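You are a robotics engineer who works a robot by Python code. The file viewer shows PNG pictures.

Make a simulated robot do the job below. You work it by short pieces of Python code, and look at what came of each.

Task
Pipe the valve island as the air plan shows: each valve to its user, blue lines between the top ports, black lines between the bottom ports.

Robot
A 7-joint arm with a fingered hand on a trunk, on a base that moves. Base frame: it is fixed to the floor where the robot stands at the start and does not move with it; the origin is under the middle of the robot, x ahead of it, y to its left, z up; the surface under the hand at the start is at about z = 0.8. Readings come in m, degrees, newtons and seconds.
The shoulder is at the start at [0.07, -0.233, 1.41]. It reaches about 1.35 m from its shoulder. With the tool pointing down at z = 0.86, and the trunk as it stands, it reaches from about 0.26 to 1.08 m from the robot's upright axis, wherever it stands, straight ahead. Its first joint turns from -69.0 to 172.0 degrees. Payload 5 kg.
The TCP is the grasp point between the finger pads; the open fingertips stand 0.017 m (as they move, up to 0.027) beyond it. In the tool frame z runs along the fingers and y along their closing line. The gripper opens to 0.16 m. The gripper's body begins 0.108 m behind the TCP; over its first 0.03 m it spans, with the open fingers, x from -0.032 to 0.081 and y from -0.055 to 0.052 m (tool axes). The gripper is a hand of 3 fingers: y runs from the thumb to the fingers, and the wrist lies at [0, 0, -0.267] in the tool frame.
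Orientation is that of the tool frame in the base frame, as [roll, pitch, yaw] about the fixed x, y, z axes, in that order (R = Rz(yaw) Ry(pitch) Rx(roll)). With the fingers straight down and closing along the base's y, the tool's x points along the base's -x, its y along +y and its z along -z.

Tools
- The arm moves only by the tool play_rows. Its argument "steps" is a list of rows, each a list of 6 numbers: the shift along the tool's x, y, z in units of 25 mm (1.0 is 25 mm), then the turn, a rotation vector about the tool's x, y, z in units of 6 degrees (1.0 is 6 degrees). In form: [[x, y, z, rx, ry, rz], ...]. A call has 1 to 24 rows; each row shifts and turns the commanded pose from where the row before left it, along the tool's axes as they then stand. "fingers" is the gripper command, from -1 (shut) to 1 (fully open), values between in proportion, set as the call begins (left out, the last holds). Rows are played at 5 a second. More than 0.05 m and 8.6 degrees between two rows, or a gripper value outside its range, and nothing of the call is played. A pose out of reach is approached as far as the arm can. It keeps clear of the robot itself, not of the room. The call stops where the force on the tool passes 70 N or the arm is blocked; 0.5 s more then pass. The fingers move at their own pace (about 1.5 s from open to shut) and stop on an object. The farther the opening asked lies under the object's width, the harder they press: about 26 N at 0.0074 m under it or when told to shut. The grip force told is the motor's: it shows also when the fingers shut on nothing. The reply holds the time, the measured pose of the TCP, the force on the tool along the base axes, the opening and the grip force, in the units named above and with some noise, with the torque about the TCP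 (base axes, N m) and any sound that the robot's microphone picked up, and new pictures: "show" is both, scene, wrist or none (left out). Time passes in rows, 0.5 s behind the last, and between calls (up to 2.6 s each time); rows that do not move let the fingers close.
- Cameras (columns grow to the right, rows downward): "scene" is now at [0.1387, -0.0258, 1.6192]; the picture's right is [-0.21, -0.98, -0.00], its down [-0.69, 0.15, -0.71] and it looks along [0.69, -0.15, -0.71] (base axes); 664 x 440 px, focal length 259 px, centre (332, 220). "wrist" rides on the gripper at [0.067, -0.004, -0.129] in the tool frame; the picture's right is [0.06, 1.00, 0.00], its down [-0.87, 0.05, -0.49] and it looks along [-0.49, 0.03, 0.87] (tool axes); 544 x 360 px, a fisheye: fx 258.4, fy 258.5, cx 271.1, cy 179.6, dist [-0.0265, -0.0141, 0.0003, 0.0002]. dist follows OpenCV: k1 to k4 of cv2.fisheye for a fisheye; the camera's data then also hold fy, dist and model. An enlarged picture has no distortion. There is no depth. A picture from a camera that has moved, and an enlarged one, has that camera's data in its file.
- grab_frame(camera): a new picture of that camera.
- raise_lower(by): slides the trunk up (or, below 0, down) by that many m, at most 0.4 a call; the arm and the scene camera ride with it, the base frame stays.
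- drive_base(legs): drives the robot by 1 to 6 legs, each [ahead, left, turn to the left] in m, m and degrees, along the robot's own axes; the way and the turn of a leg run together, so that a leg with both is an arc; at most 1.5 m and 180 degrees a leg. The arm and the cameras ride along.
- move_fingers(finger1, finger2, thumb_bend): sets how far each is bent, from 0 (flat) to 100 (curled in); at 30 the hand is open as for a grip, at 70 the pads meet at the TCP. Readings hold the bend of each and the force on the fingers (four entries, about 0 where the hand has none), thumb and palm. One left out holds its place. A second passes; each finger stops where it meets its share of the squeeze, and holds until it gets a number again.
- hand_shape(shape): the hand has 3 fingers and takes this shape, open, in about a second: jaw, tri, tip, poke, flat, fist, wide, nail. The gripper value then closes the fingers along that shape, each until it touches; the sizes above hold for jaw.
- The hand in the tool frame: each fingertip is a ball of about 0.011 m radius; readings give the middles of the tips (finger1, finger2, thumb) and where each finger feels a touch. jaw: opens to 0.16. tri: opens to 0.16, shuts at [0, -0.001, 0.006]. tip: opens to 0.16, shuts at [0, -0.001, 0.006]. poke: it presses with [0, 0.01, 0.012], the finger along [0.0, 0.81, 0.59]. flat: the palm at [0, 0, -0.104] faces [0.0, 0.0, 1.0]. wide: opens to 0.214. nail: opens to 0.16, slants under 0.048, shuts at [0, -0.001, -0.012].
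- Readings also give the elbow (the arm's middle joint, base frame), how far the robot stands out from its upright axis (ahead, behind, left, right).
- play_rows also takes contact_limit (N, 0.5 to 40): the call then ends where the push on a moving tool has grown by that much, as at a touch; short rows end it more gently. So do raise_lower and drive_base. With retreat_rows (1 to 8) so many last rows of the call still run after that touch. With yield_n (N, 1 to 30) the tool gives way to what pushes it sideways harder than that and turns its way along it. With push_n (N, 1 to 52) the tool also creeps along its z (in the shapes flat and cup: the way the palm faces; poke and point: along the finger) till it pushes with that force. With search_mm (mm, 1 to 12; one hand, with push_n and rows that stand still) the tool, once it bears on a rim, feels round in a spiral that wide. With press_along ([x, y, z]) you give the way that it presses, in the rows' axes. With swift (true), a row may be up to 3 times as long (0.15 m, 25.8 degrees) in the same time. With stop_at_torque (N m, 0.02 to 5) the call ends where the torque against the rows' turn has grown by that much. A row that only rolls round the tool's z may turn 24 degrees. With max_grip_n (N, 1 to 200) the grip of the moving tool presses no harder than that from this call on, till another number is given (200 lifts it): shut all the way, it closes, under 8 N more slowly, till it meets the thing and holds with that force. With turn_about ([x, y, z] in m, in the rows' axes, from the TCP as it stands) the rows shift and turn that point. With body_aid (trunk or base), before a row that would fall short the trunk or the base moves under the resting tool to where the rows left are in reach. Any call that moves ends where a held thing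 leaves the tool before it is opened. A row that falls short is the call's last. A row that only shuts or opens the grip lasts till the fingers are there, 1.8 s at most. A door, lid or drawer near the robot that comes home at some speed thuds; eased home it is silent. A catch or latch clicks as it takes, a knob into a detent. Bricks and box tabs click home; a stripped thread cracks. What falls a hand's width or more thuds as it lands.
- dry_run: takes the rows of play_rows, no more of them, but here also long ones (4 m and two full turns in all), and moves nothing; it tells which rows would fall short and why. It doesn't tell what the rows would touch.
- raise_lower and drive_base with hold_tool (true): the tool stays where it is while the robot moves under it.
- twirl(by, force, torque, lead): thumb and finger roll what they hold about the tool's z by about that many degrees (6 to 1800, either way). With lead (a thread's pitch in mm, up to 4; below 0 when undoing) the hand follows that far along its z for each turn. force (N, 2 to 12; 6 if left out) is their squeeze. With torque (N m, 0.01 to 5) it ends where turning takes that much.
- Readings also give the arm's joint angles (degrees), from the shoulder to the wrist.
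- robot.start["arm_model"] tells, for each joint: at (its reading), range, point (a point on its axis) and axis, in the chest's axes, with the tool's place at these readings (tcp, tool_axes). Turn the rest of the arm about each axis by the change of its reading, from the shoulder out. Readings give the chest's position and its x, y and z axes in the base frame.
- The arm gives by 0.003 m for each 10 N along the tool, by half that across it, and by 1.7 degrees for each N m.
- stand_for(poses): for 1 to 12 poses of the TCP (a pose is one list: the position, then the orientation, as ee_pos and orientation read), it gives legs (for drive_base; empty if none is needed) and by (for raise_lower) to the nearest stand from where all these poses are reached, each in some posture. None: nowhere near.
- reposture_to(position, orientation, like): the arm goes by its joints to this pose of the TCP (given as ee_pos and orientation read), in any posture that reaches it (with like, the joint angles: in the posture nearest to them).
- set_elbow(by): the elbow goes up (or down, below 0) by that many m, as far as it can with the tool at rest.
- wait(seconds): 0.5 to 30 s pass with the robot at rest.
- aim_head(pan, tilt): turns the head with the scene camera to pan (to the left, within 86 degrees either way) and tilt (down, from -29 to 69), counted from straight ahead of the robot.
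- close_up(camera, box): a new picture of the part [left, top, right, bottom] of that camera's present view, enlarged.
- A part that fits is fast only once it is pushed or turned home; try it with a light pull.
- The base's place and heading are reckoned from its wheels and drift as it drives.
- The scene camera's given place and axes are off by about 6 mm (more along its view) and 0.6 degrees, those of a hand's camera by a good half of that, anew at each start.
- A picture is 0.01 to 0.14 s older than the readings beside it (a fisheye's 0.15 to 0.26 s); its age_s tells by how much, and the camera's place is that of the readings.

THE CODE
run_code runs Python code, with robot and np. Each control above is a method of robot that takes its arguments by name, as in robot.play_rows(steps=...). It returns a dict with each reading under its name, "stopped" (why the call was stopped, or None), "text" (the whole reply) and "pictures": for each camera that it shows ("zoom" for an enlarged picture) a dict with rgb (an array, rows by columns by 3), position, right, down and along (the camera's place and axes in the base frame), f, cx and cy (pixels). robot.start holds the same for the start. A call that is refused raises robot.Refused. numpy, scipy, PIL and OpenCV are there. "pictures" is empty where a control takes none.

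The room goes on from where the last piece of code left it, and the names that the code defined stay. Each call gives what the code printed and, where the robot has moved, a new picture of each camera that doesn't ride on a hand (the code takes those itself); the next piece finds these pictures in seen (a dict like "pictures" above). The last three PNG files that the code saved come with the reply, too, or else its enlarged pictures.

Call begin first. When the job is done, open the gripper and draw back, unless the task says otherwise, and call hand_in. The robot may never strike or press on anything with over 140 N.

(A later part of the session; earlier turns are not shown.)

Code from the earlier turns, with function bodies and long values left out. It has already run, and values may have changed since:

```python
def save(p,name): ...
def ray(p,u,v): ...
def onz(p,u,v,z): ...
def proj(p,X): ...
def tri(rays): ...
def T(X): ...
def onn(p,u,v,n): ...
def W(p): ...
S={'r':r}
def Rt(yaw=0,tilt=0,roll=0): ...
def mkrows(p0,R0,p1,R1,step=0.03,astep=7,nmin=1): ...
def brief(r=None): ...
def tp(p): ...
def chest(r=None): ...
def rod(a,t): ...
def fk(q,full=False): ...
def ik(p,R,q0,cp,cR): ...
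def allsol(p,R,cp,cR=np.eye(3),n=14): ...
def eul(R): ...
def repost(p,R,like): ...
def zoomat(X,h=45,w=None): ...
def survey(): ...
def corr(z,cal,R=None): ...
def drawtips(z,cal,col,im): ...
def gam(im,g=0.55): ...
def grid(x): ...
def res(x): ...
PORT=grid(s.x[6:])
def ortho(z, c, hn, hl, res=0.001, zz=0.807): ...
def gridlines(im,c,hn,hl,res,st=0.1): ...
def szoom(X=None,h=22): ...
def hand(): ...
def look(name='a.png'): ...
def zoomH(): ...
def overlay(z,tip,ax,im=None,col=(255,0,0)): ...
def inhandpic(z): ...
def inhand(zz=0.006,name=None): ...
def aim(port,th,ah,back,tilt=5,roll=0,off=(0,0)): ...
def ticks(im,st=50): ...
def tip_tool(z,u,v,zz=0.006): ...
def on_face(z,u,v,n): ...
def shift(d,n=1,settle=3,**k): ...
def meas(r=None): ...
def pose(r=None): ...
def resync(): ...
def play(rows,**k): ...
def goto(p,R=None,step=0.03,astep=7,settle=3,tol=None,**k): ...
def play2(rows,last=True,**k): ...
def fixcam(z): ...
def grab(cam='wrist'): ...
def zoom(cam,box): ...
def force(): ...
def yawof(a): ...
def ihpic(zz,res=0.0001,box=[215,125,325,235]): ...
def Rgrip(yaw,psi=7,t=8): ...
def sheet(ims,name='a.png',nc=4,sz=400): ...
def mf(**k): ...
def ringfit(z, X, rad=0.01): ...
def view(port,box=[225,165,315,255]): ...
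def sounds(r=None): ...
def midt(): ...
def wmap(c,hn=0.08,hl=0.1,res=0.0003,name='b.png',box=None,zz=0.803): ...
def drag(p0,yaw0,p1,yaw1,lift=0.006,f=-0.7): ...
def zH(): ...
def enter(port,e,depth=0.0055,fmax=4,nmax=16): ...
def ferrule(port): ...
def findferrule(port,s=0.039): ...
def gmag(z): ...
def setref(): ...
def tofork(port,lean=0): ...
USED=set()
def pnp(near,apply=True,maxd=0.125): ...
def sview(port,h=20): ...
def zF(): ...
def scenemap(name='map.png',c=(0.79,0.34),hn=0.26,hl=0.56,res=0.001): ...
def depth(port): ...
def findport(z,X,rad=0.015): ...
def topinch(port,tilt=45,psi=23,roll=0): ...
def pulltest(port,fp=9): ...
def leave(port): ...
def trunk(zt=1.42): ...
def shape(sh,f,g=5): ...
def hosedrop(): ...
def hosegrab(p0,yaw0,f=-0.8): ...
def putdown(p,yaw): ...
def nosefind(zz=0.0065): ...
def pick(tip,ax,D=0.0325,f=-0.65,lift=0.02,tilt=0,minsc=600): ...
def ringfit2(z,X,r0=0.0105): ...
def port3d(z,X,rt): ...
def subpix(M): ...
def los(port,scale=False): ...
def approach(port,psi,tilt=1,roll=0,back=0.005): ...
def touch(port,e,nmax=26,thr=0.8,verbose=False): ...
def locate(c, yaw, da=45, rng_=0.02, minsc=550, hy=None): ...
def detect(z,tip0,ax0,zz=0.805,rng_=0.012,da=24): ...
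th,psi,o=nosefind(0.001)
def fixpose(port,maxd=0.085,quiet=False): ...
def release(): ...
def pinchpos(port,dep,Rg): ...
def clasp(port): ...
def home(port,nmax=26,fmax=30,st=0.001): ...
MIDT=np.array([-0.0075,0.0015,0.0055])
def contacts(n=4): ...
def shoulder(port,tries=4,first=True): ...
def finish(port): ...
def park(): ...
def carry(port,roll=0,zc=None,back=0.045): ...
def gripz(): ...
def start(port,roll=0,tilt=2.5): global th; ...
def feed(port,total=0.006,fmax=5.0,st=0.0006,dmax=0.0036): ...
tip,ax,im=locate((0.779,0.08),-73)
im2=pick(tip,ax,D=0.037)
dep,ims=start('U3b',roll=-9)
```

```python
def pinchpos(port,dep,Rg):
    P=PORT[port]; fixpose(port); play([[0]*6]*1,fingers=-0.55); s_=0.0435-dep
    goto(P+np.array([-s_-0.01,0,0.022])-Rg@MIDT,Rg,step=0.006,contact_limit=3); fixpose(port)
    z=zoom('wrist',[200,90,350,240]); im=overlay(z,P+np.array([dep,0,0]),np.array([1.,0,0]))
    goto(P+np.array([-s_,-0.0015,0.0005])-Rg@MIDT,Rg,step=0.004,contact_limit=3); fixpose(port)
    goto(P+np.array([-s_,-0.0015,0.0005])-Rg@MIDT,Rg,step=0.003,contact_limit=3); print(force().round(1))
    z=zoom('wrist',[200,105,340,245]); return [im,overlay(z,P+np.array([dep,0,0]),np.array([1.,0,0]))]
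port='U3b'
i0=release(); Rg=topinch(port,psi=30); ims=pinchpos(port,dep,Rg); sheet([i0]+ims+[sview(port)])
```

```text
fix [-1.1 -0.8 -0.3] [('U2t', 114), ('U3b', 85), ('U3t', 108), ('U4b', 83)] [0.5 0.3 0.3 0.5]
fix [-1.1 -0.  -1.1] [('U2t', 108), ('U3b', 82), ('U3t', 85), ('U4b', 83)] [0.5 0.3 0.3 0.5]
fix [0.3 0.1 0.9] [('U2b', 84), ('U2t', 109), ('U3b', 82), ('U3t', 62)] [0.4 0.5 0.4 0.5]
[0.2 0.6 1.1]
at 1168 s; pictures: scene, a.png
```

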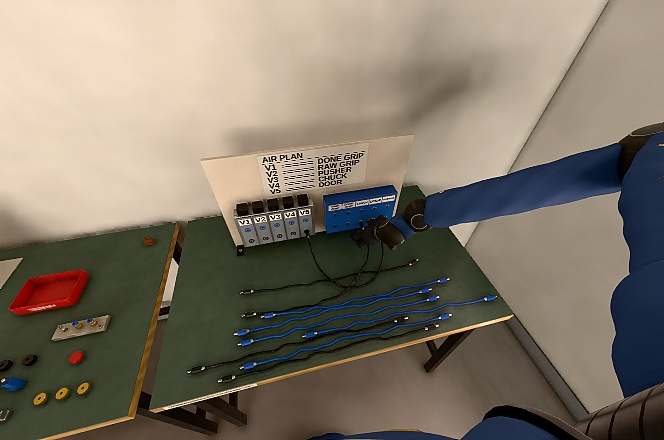

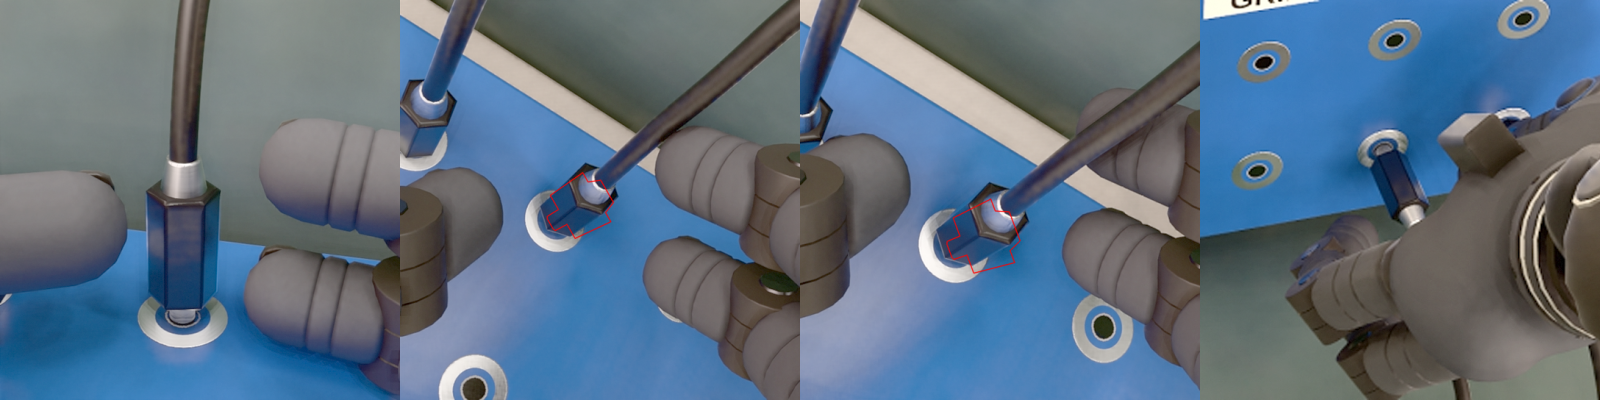

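```python
D=shoulder(port); hand(); sheet([zH(),sview(port)])
```

```text
contacts f2 [ 1.9 -8.6 -0.9] thumb [ 2.5  9.6 -2.7] ff [0.0, 1.6, 0.0, 0.0, 3.7, 0.1] dy 0.0312 [ 0.1 -0.  -0.2]
  mid [-37.   -1.8   0.2]
contacts f2 [ 4.  -8.7  1.1] thumb [3.4 9.5 1.8] ff [0.0, 2.5, 0.0, 0.0, 3.5, 0.0] dy 0.0303 [ 0.5 -0.2  0. ]
  mid [-37.2  -1.5  -1.7]
tips [[0.0148, 0.0045, 0.0059], [-0.0145, 0.017, 0.0058], [0.0002, -0.0133, 0.0052]] ff [0.0, 2.5, 0.0, 0.0, 3.5, 0.0] gap 0.0027 5.0 {'touch': [None, [-0.0138, 0.0079, 0.0075], [-0.0075, -0.0074, 0.0055]]}
at 1179 s; pictures: scene, a.png
```

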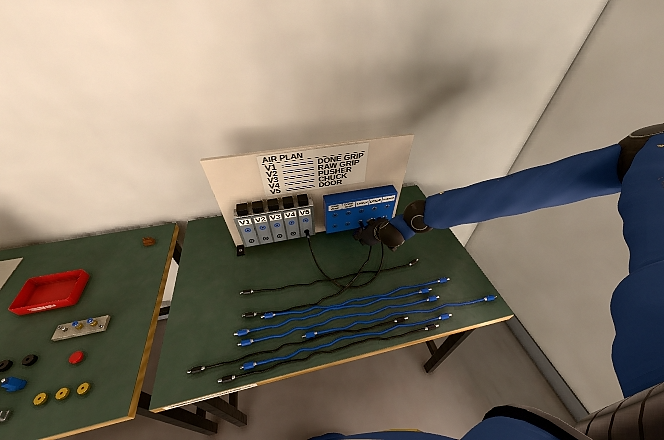

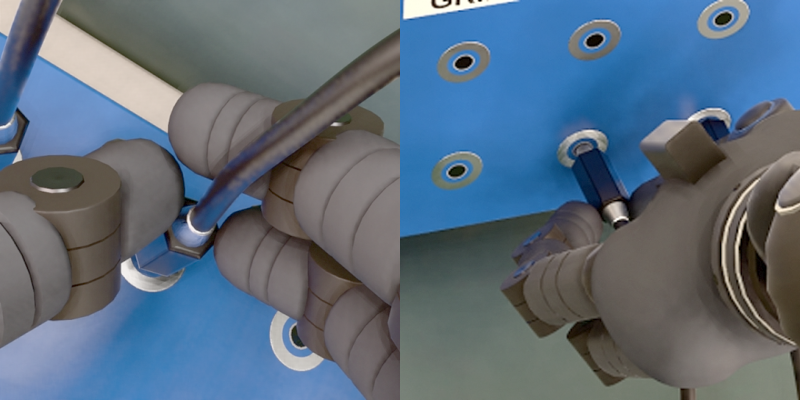

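```python
play([[0]*6]*6,fingers=-1,max_grip_n=12); contacts(2); play([[0]*6]*6,fingers=-1,max_grip_n=26); contacts(2)
ok,ims=home(port,nmax=28); sheet(ims+[sview(port)])
```

```text
contacts f2 [ 2.7 -6.5 -0.2] thumb [5.4 6.  0.7] ff [0.0, 5.9, 0.0, 0.0, 6.8, 0.1] dy 0.0248 [-0.6 -0.3  0.2]
contacts f2 [ 2.9 -6.1  0.8] thumb [ 3.4  2.9 -0.1] ff [0.0, 12.8, 0.0, 0.0, 12.9, 0.0] dy 0.0219 [-0.5 -0.6 -0. ]
-38:3 -38:4 -38:5 -38:7 -37:10 -38:11 -36:13 -36:13 -35:12 -33:11 ['heard: snap'] mid [-32.8   0.8  -1.6] [-11.3   0.9   0.3] [0.0, 16.3, 0.0, 0.1, 17.7, 0.1]
at 1190 s; pictures: scene, a.png
```

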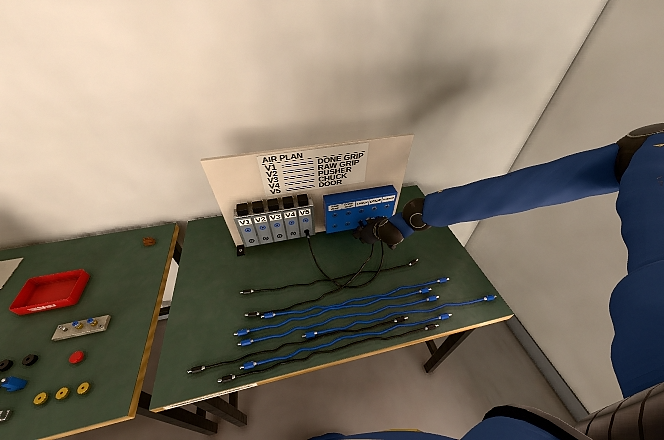

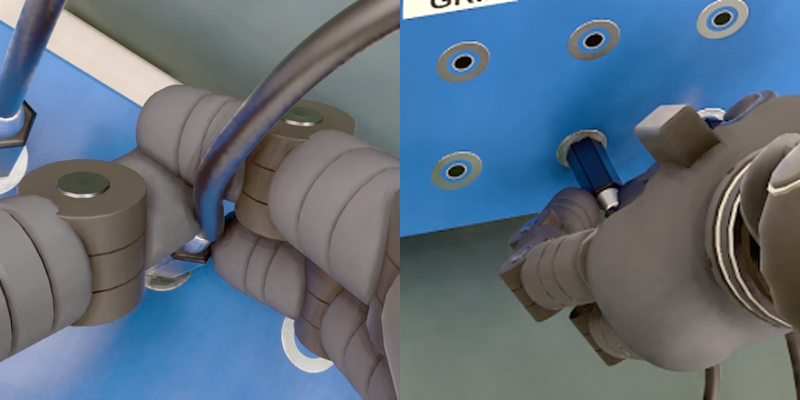

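```python
im=finish(port); park(); sheet([im,sview(port)]); _=scenemap(); print(USED)
```

```text
pull [4.5, 7.6] HOLDS
{'V5b', 'U3b', 'U4b'}
at 1216 s; pictures: scene, a.png, map.png
```

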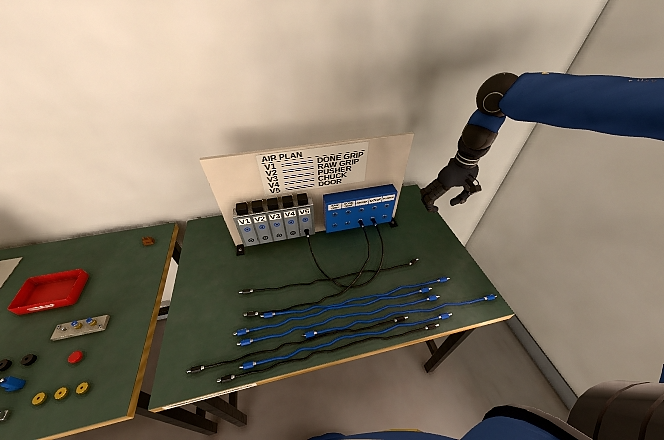

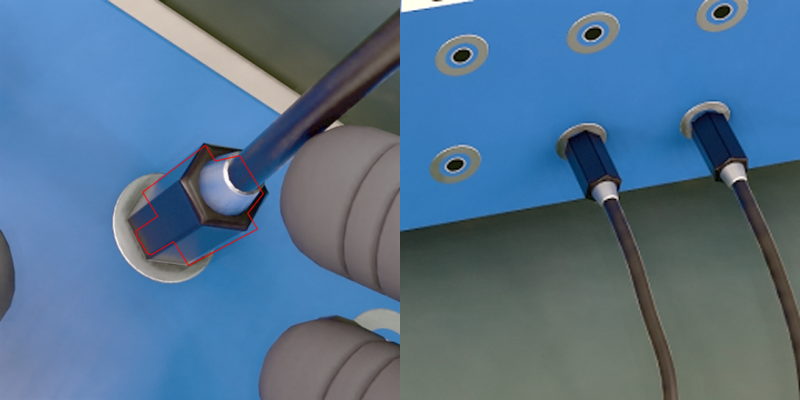

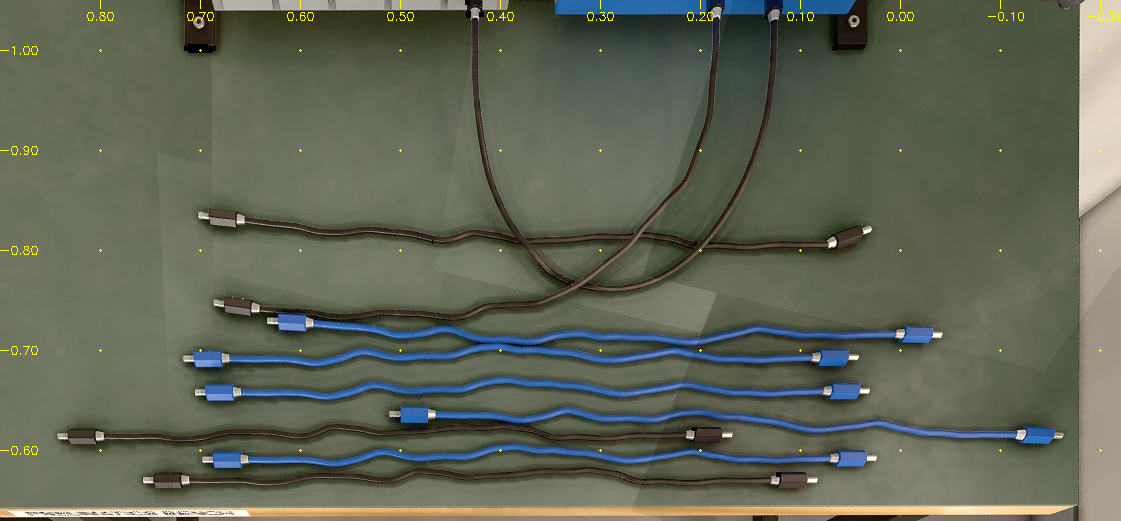

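```python
goto([0.78,0.45,1.0],Rt(45),settle=0)
tip,ax,im=locate((0.745,0.662),84); z=wmap((0.74,0.64),0.06,0.08,box=[150,20,390,260]); sheet([im])
```

```text
located [0.7511 0.6752 0.805 ] 81.0 975
at 1223 s; pictures: scene, b.png, a.png
```

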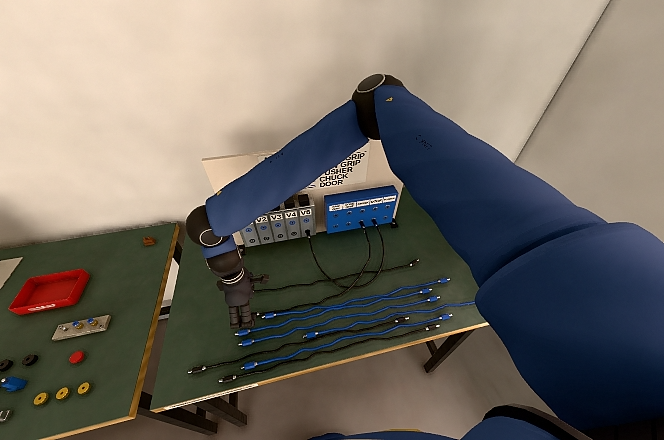

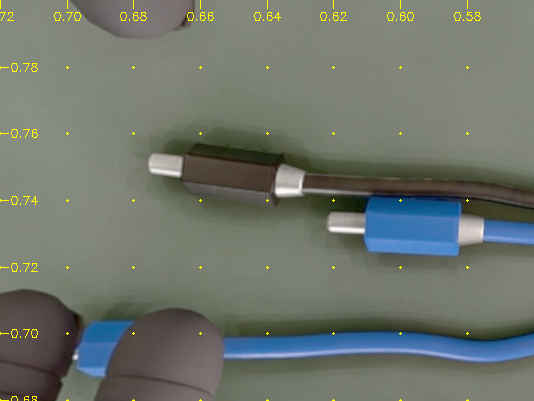

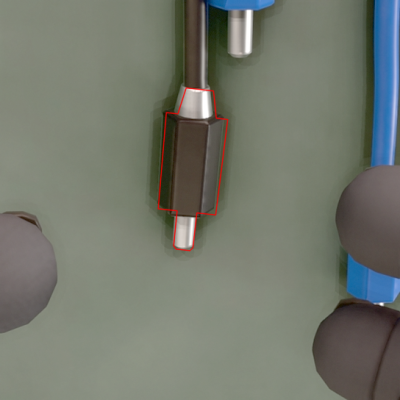

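```python
def slide(tip,ax,dst,yaw=None,D=0.022,f=-0.65,lift=0.004):
    im=pick(tip,ax,D=D,f=f,lift=lift); p,R=pose(); y=yawof(-R[:,0]) if yaw is None else yaw
    goto([p[0]+dst[0],p[1]+dst[1],p[2]],Rt(y),step=0.006,astep=3,settle=1)
    shift([0,0,-lift-0.004],n=4,settle=1,contact_limit=2.5); play([[0]*6]*5,fingers=-0.6,max_grip_n=20)
    p,R=pose(); shift([0,0,0.04],n=4,settle=0); return p-R[:,0]*(D-0.023),y,im
ax=np.array([np.cos(np.radians(84)),np.sin(np.radians(84)),0])
c,y,i0=slide(tip,ax,(0.036,0.0),yaw=74)
tip,ax,im=locate(c,y); sheet([i0,im])
```

```text
STOPPED stopped in row 4: the force on the tool changed by as much as was asked; the commanded pos
down [0.748  0.6528 0.805 ] score 1316
tips [[0.0147, 0.0118, -0.0108], [-0.0146, 0.0116, -0.0114], [-0.0004, -0.0164, -0.0129]] ff [4.2, 1.5, 0.0, 0.0, 6.1, 0.0] gap 0.0034 5.2 {'touch': [[0.0132, 0.0057, -0.0048], [-0.0142, 0.0044, -0.0059], [0.0054, -0.0078, -0.0038]]}
STOPPED stopped in row 3: the force on the tool changed by as much as was asked; the commanded pos
located [0.7935 0.6731 0.805 ] 74.0 921
at 1240 s; pictures: scene, a.png
```

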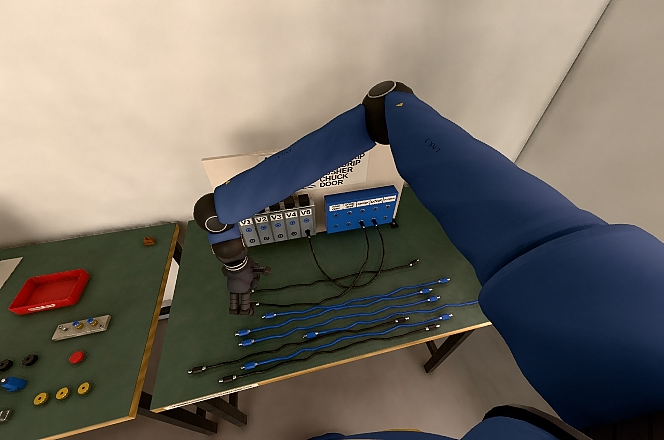

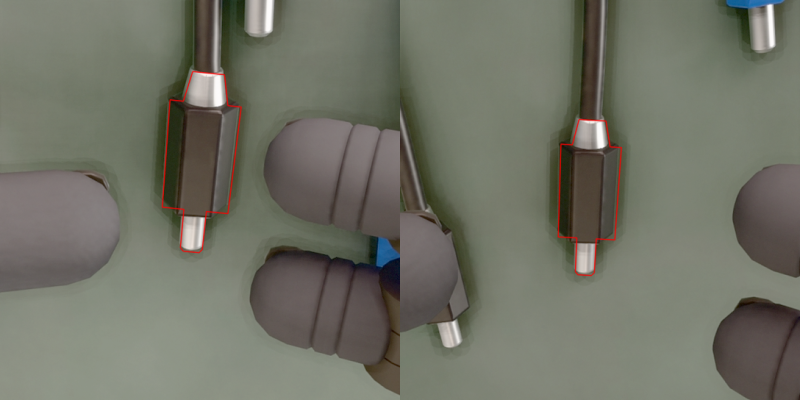

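```python
port='V4b'
i0=pick(tip,ax,D=0.037); carry(port,roll=-9); dep,ims=start(port,roll=-9); sheet([i0]+ims+[sview(port)],nc=3)
```

```text
STOPPED stopped in row 6: the force on the tool changed by as much as was asked; the commanded pos
down [0.7818 0.6395 0.7993] score 1183
tips [[0.0154, 0.007, -0.0115], [-0.0159, 0.0131, -0.0121], [0.0002, -0.0179, -0.0127]] ff [0.1, 2.0, 0.0, 0.1, 4.5, 0.0] gap 0.0048 5.4 {'touch': [None, [-0.0153, 0.0048, -0.0071], [0.0013, -0.0097, -0.0078]]}
tips [[0.0154, 0.007, -0.0115], [-0.0159, 0.0131, -0.0121], [0.0002, -0.0179, -0.0127]] ff [0.1, 2.1, 0.0, 0.0, 4.3, 0.0] gap 0.0047 5.4 {'touch': [None, [-0.0149, 0.0047, -0.0067], [0.0008, -0.0087, -0.0089]]}
nose [ 0.0314 -0.0027  0.0051] yaw 2.0 score 377
nose length seen 7.8
aligned [ 4.4 -0.6 -0.9] (0.1, -0.0, 0.78) [-0.2  0.4  0.2] (np.float64(0.004442359635564608), 83)
[1.9 0.6 1.1] (1.6, -8.8, 0.75) [-0.3 -0.1 -0.1] 0.3 1.7 82
feed -1.0:0.4N(1,-8) -1.0:0.2N(1,-8) -0.9:0.7N(0,-7) [-0.7 -0.1  0.4] [0.0, 2.0, 0.0, 0.0, 4.2, 0.1]
at 1273 s; pictures: scene, a.png
```

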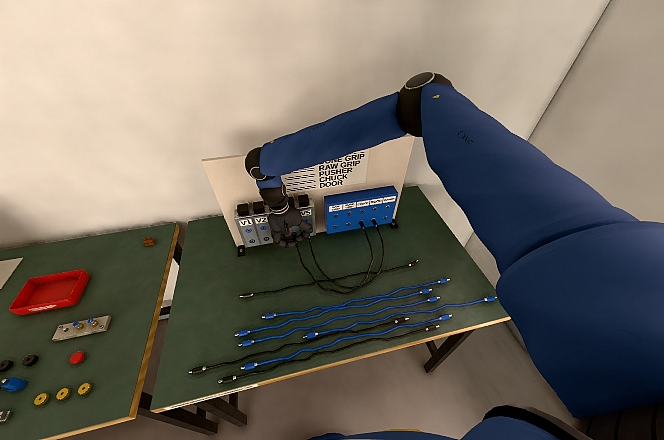

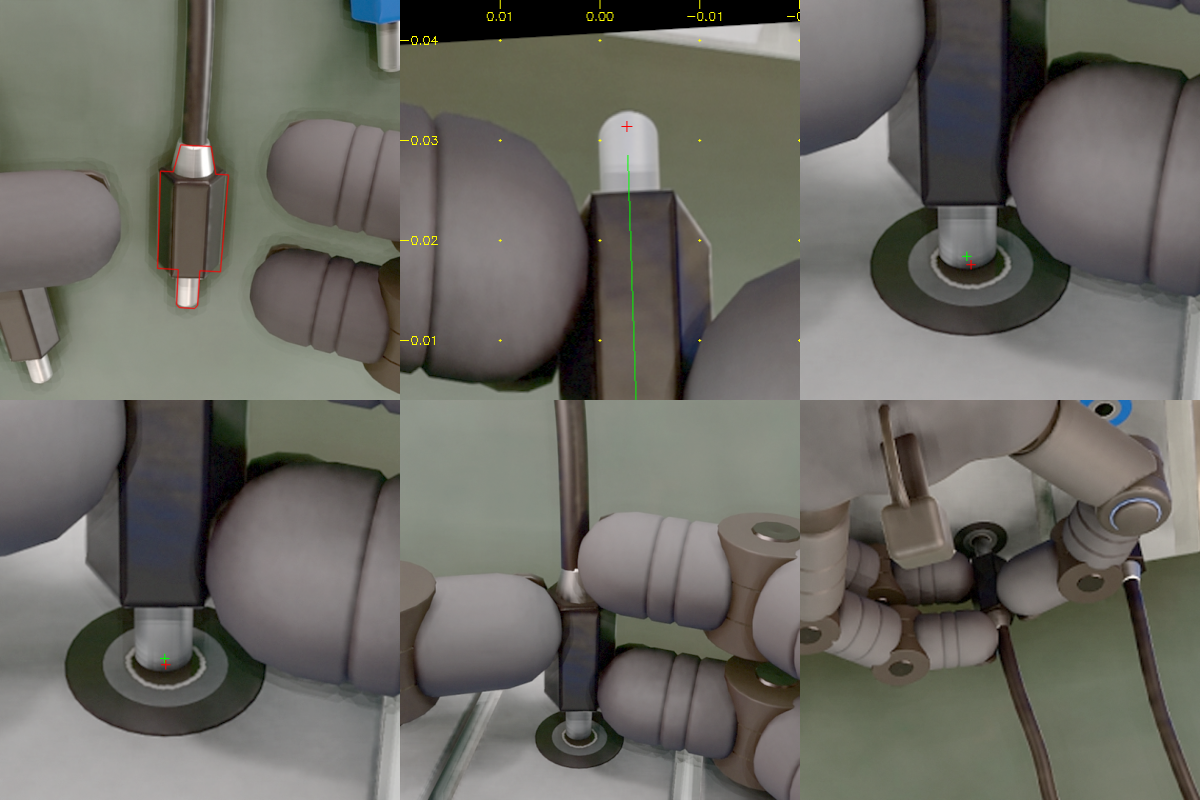

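```python
ims=[]
print(S['los'],pose()[0],meas()[0])
for d in ([0,0,0],[-0.0005,0.0003,0.0006],[0.0005,0,0.0002],[0.0006,0,0],[0.0006,0,0]):
    shift(d,settle=4); e,sl,im=los(port); ims.append(im); print((e*1000).round(1),sl,(force()-S['f0']).round(1),S['r']['finger forces'],round(S['en'][0]*1000,1),meas()[0])
sheet(ims+[sview(port,12)],nc=3)
```

```text
[ 1.     -0.1924 -1.0952] [0.9702 0.4757 0.868 ] [0.9701 0.4757 0.8678]
[0.1 0.2 1.1] (0.7, -8.7, 0.7) [-0.6 -0.2  0.7] [0.0, 1.9, 0.1, 0.0, 4.3, 0.0] 1.3 [0.9702 0.4758 0.8678]
[ 0.6 -0.3  1.5] (-2.0, -9.9, 0.76) [-0.5  0.2  0.1] [0.1, 2.0, 0.0, 0.0, 4.2, 0.1] 1.8 [0.969  0.4764 0.8692]
[ 0.1 -0.5 -0.5] (-3.5, -9.9, 0.69) [-0.2 -0.7  0.2] [0.0, 1.9, 0.0, 0.1, 5.2, 0.0] 0.7 [0.9703 0.4766 0.8686]
[-0.5 -0.4 -1. ] (-0.4, -9.9, 0.66) [-1.3  0.6  0.6] [0.0, 3.0, 0.0, 0.0, 5.0, 0.0] -0.0 [0.9708 0.4759 0.8683]
[-1.1 -0.6 -1.8] (-0.5, -9.9, 0.66) [-2.2  0.1  0.3] [0.1, 2.5, 0.0, 0.1, 5.1, 0.1] -1.0 [0.9723 0.476  0.8679]
at 1279 s; pictures: scene, a.png
```

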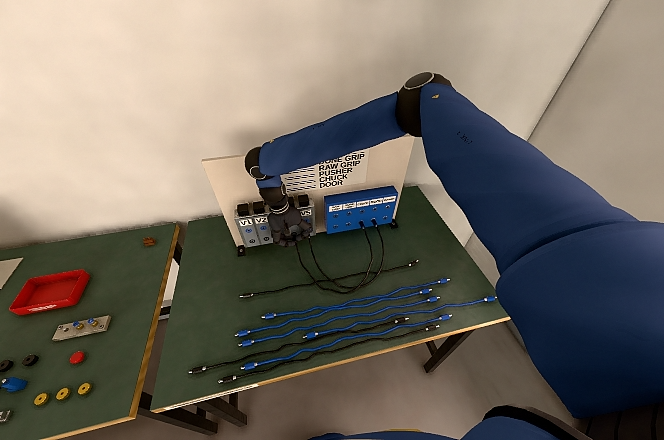

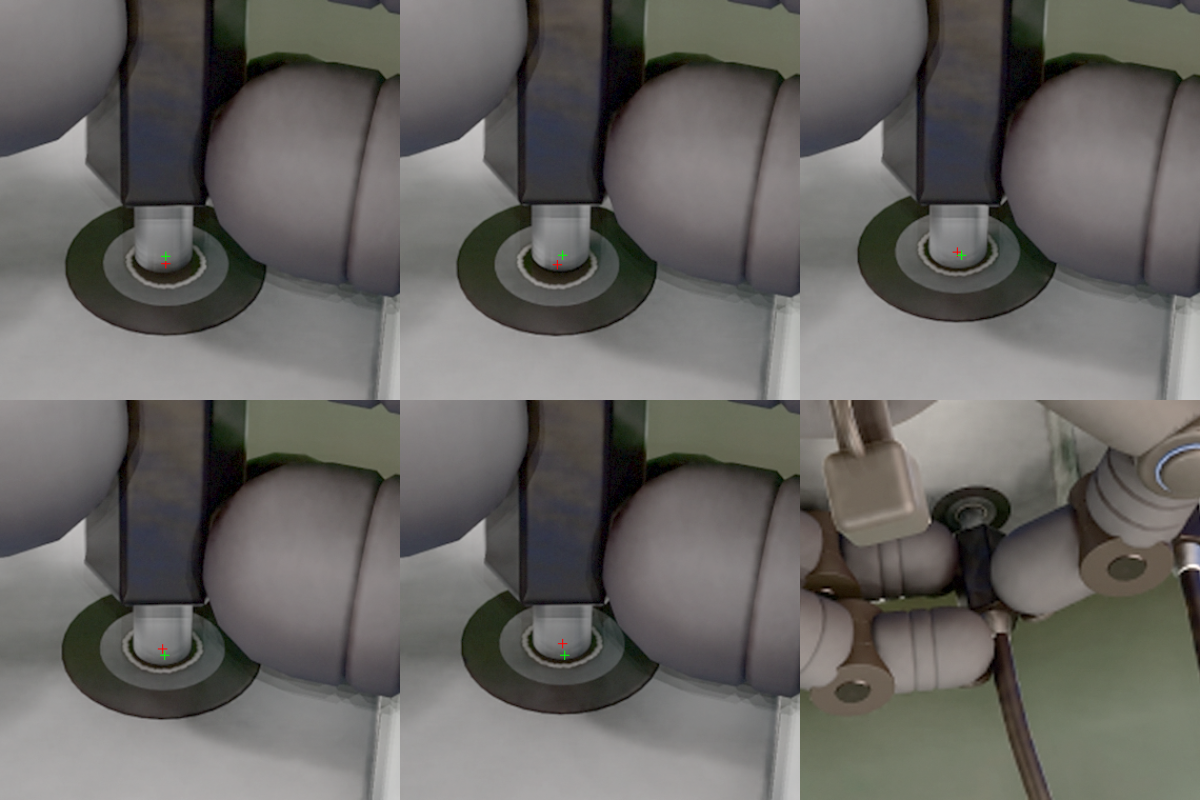

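```python
dep,i2=feed(port,total=0.008,fmax=7,dmax=0.0053); sheet([i2[-1],zH(),sview(port)])
```

```text
feed 1.6:2.5N(0,-9) 1.9:1.6N(-1,-11) 2.2:2.5N(0,-12) 3.9:3.1N(0,-15) 3.8:3.1N(-4,-15) 3.8:2.3N(-5,-15) 4.0:3.7N(-2,-15) 4.9:6.2N(-1,-17) 4.9:5.1N(-2,-18) 5.2:7.1N(0,-18) [-7.1  0.3 -0.3] [0.3, 4.4, 0.1, 0.1, 6.4, 0.4]
at 1290 s; pictures: scene, a.png
```

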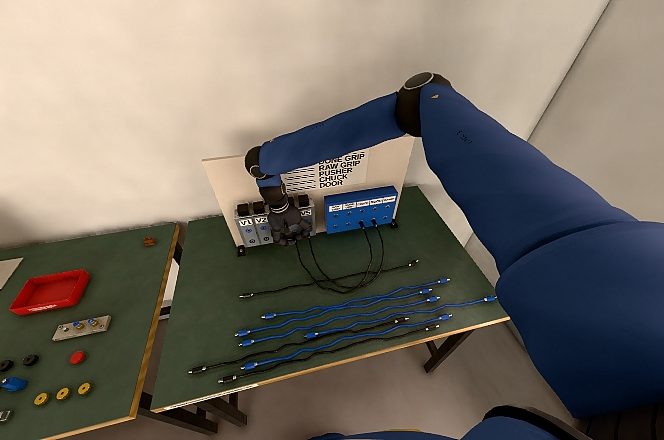

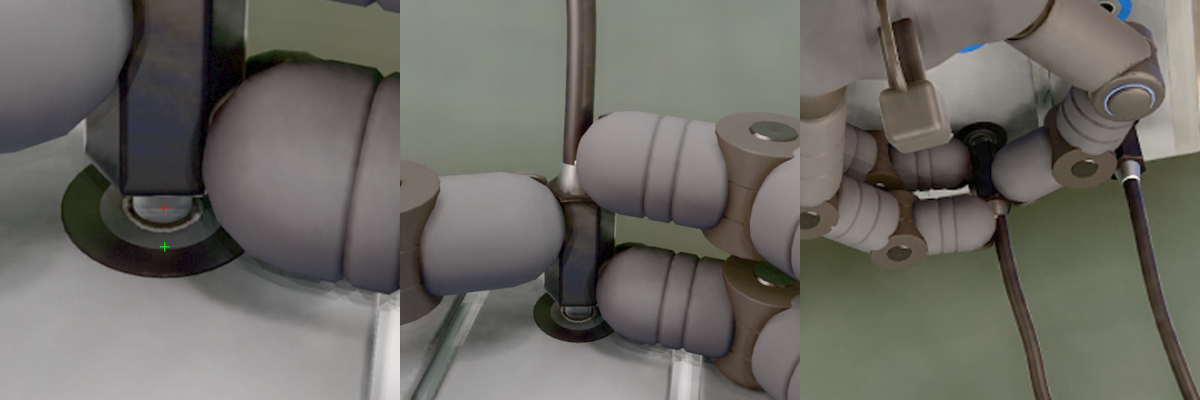

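```python
def regrip(port,dep,psi=30,roll=0):
    i0=release(); Rg=topinch(port,psi=psi,roll=roll); ims=pinchpos(port,dep,Rg); D=shoulder(port); return D,[i0]+ims+[zH(),sview(port)]
def press(port):
    play([[0]*6]*6,fingers=-1,max_grip_n=12); contacts(2); play([[0]*6]*6,fingers=-1,max_grip_n=26); D=contacts(2)
    if D is None: return False,[zH(),sview(port)]
    ok,ims=home(port,nmax=28); return ok,ims+[sview(port)]
D,ims=regrip(port,dep); sheet(ims,nc=3)
```

```text
fix [-0.7 -0.  -0.1] [('V3t', 117), ('V4b', 87), ('V4t', 120), ('V5b', 88)] [0.2 0.1 0.1 0.1]
fix [-1.1  0.5 -0.5] [('V3t', 120), ('V4b', 88), ('V4t', 120), ('V5b', 87)] [0.3 0.1 0.1 0.2]
fix [ 1.8 -0.8  0.9] [('V3b', 83), ('V3t', 120), ('V4b', 82), ('V4t', 120)] [0.2 0.2 0.2 0.2]
[-0.7  1.4  0.7]
contacts f2 [ 4.2 -7.6 -0.5] thumb [5.2 8.4 0.3] ff [0.2, 1.2, 0.0, 0.1, 2.8, 0.0] dy 0.0283 [-0.7  0.1 -0.2]
  mid [-38.7   0.1   1.4]
at 1317 s; pictures: scene, a.png
```

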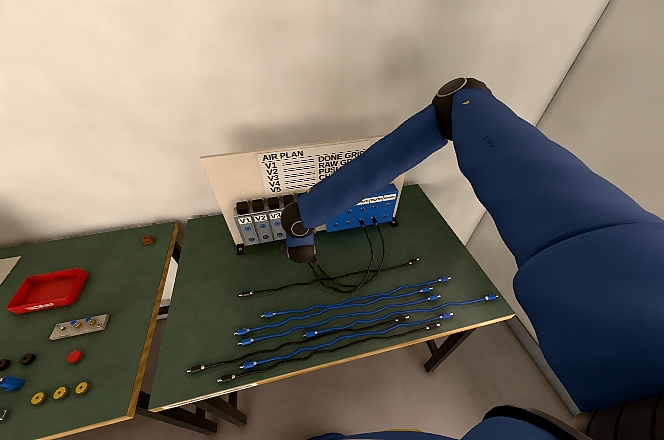

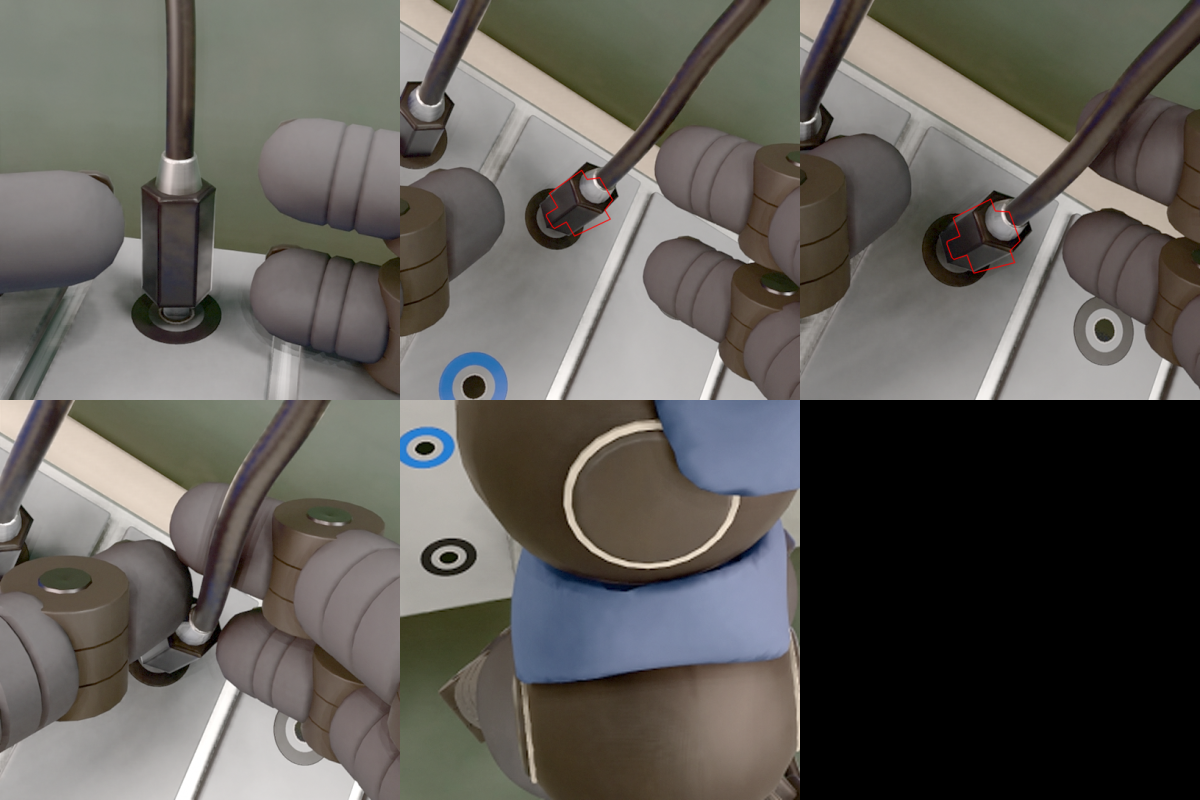

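```python
ok,ims=press(port)
if ok: im=finish(port); park(); ims=[ims[0],im,sview(port)]; _=scenemap()
sheet(ims); print(USED)
```

```text
contacts f2 [ 4.5 -7.1 -0.4] thumb [6.7 7.3 0.2] ff [0.1, 1.9, 0.0, 0.1, 3.9, 0.0] dy 0.0272 [-0.8 -0.4  0.4]
contacts f2 [ 5.3 -7.6 -0.7] thumb [6.7 6.9 0.6] ff [0.1, 2.0, 0.0, 0.1, 3.8, 0.1] dy 0.0272 [-1.6 -0.8 -0. ]
-40:1 -39:4 -38:7 -38:6 -38:7 -38:9 -37:11 -38:12 -37:11 -37:12 -35:14 -35:14 -33:11 ['heard: snap'] mid [-33.5   1.6  -1.1] [-11.3   1.2   0.5] [0.1, 15.9, 0.1, 0.1, 14.3, 0.1]
pose differs [ 0.0063 -0.0022 -0.    ] [0.3226 0.071  0.1412]
pull [4.3, 6.8, 8.8] HOLDS
pose differs [-0.0052  0.0032 -0.0007] [-0.4839 -0.1063 -0.2119]
{'V5b', 'U3b', 'U4b', 'V4b'}
at 1362 s; pictures: scene, map.png, a.png
```

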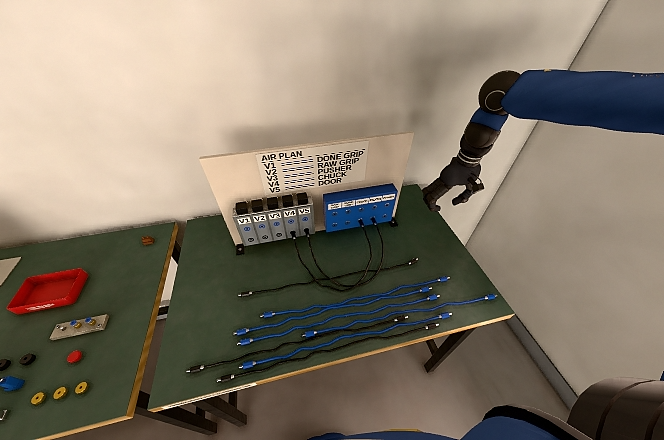

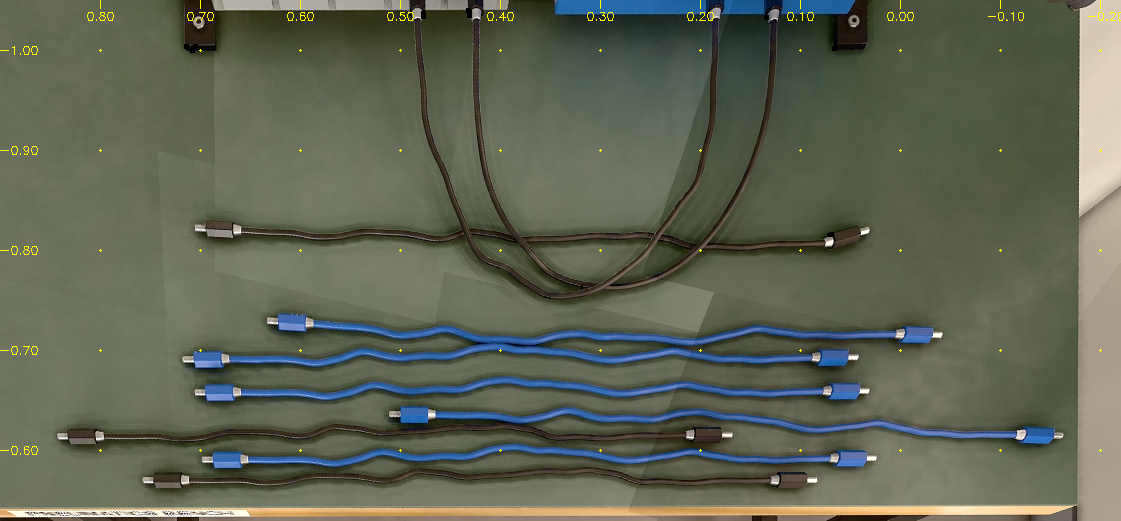

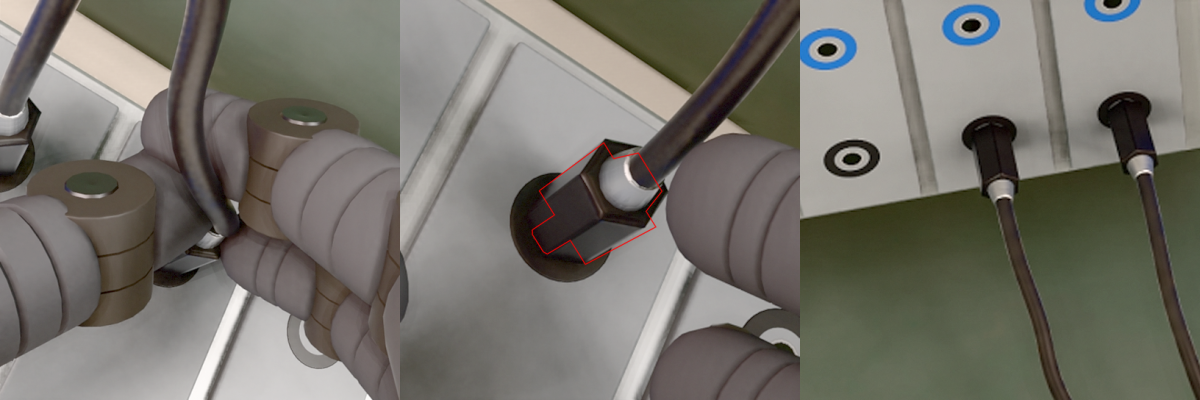

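```python
port='U5b'
tip,ax,im=locate((0.815,0.055),-72); i0=pick(tip,ax,D=0.037); carry(port,roll=12); sheet([im,i0,zH(),sview(port,30)])
```

```text
located [0.8211 0.0281 0.805 ] -72.0 1071
STOPPED stopped in row 7: the force on the tool changed by as much as was asked; the commanded pos
down [0.8136 0.0608 0.7993] score 1018
tips [[0.0156, 0.0083, -0.0127], [-0.0153, 0.0146, -0.0121], [0.0003, -0.0172, -0.0128]] ff [0.0, 2.1, 0.1, 0.0, 4.7, 0.1] gap 0.006 4.9 {'touch': [None, [-0.0157, 0.0065, -0.0083], [0.0009, -0.0094, -0.0083]]}
tips [[0.0147, 0.0084, -0.0109], [-0.0153, 0.0146, -0.0121], [0.0003, -0.0172, -0.0128]] ff [0.1, 2.1, 0.0, 0.1, 4.4, 0.0] gap 0.0059 4.7 {'touch': [None, [-0.016, 0.0071, -0.0078], [0.0006, -0.009, -0.0086]]}
at 1386 s; pictures: scene, a.png
```

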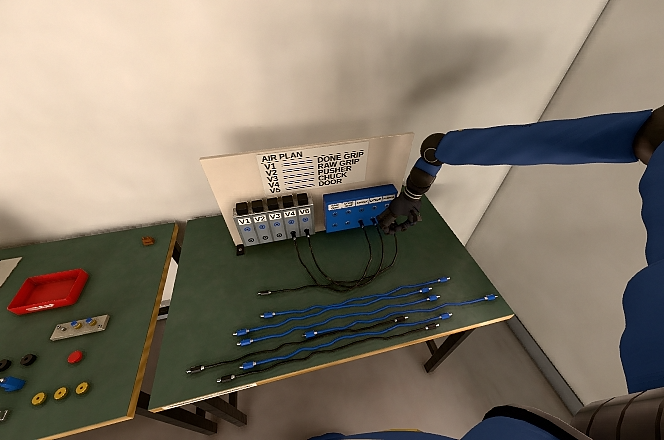

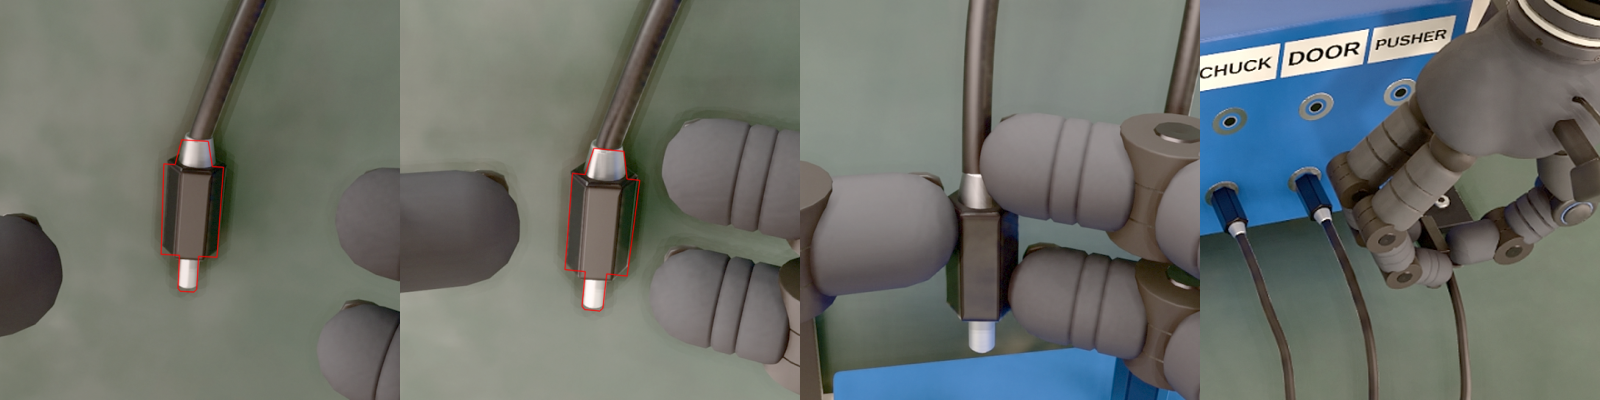

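```python
def feed(port,total=0.006,fmax=5.0,st=0.0006,dmax=0.0036):
    ims=[]; f0=S['f0']; f=force()-f0; d=0; e,sl0,im=los(port); log=[]; dep=e[2]/S['los'][2]
    while d<total:
        lat=np.clip(f[1:]*0.0003,-0.0005,0.0005)*(np.abs(f[1:])>0.5)
        if dep<0 and f[0]>-1.5: lat=lat+np.clip(0.3*e[1:],-0.0003,0.0003)
        shift([st,lat[0],lat[1]],settle=4); d+=st; f=force()-f0; e,sl,im=los(port); ims.append(im)
        dep=e[2]/S['los'][2]; log.append('%.1f:%.1fN(%d,%d)'%(dep*1000,-f[0],sl[0],sl[1]))
        if f[0]<-fmax or dep>dmax or abs(sl[1]-sl0[1])>12 or abs(sl[0]-sl0[0])>12 or (d>0.0017 and dep<0.0002 and (f[0]<-1.8 or d>0.0035)): break
    print('feed',' '.join(log),f.round(1),S['r']['finger forces']); return dep,ims
dep,ims=start(port,roll=12); sheet(ims+[sview(port)],nc=3)
```

```text
nose [ 0.0328 -0.0019  0.0072] yaw 2.5 score 378
nose length seen 9.0
aligned [ 4.3  0.8 -2.1] (-0.1, -0.1, 0.76) [-0.1  0.   0.1] (np.float64(0.004253526044194711), 93)
[ 0.1 -0.8  1.3] (9.3, -9.7, 0.6) [-0.3  1.1  0.1] 0.3 -1.3 101
feed -1.0:0.6N(6,-10) -0.9:0.7N(5,-10) -0.2:1.2N(3,-13) -0.2:0.7N(3,-13) -0.0:3.0N(6,-15) [-3.   0.6  0.1] [0.4, 2.5, 0.0, 0.0, 5.2, 0.0]
at 1407 s; pictures: scene, a.png
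```

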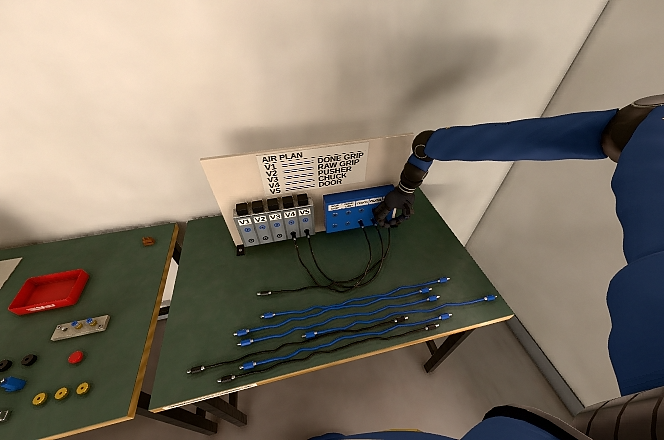

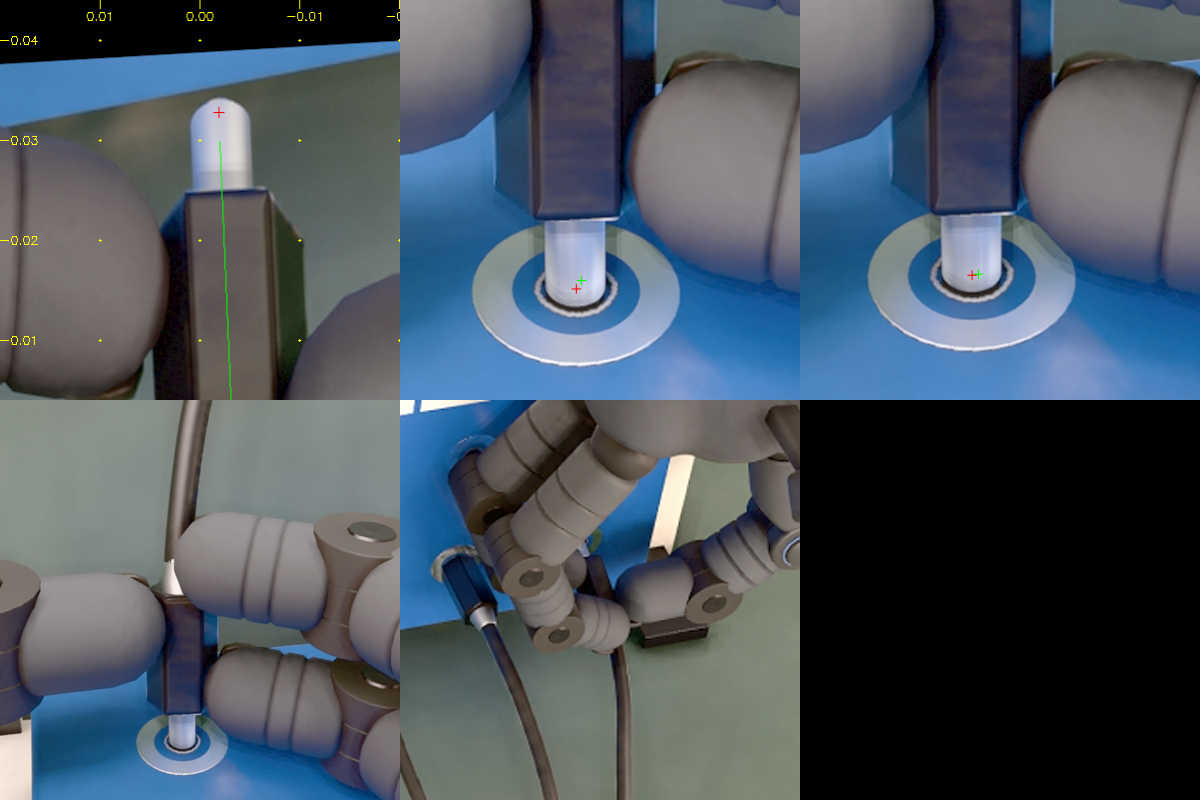

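```python
ims=[]
for d in ([0,0,0],[0.0005,0,0],[0.0005,0,0],[0.0005,0,0]):
    shift(d,settle=4); e,sl,im=los(port); ims.append(im); f=force()-S['f0']; print((e*1000).round(1),sl,f.round(1),S['r']['finger forces'],round(S['en'][0]*1000,1),meas()[0])
    if f[0]<-4.5: break
sheet(ims+[sview(port,12)],nc=3)
```

```text
[-2.9 -0.7  0. ] (6.6, -14.9, 0.55) [-3.2  0.5  0. ] [0.4, 2.5, 0.0, 0.0, 5.3, 0.0] -2.1 [0.9738 0.1057 0.865 ]
[-3.4 -0.7 -0. ] (6.7, -14.8, 0.55) [-3.3  0.6 -0.2] [0.5, 2.4, 0.0, 0.0, 5.2, 0.0] -2.2 [0.9738 0.1057 0.865 ]
[-3.9 -0.8 -0. ] (6.7, -15.0, 0.55) [-3.6  0.4 -0. ] [0.4, 2.6, 0.1, 0.0, 5.4, 0.1] -2.2 [0.9739 0.1057 0.8649]
[-4.4 -0.8 -0. ] (6.7, -15.0, 0.55) [-3.8  0.8 -0.1] [0.5, 2.4, 0.0, 0.1, 5.3, 0.0] -2.3 [0.9739 0.1057 0.8649]
at 1411 s; pictures: scene, a.png
```

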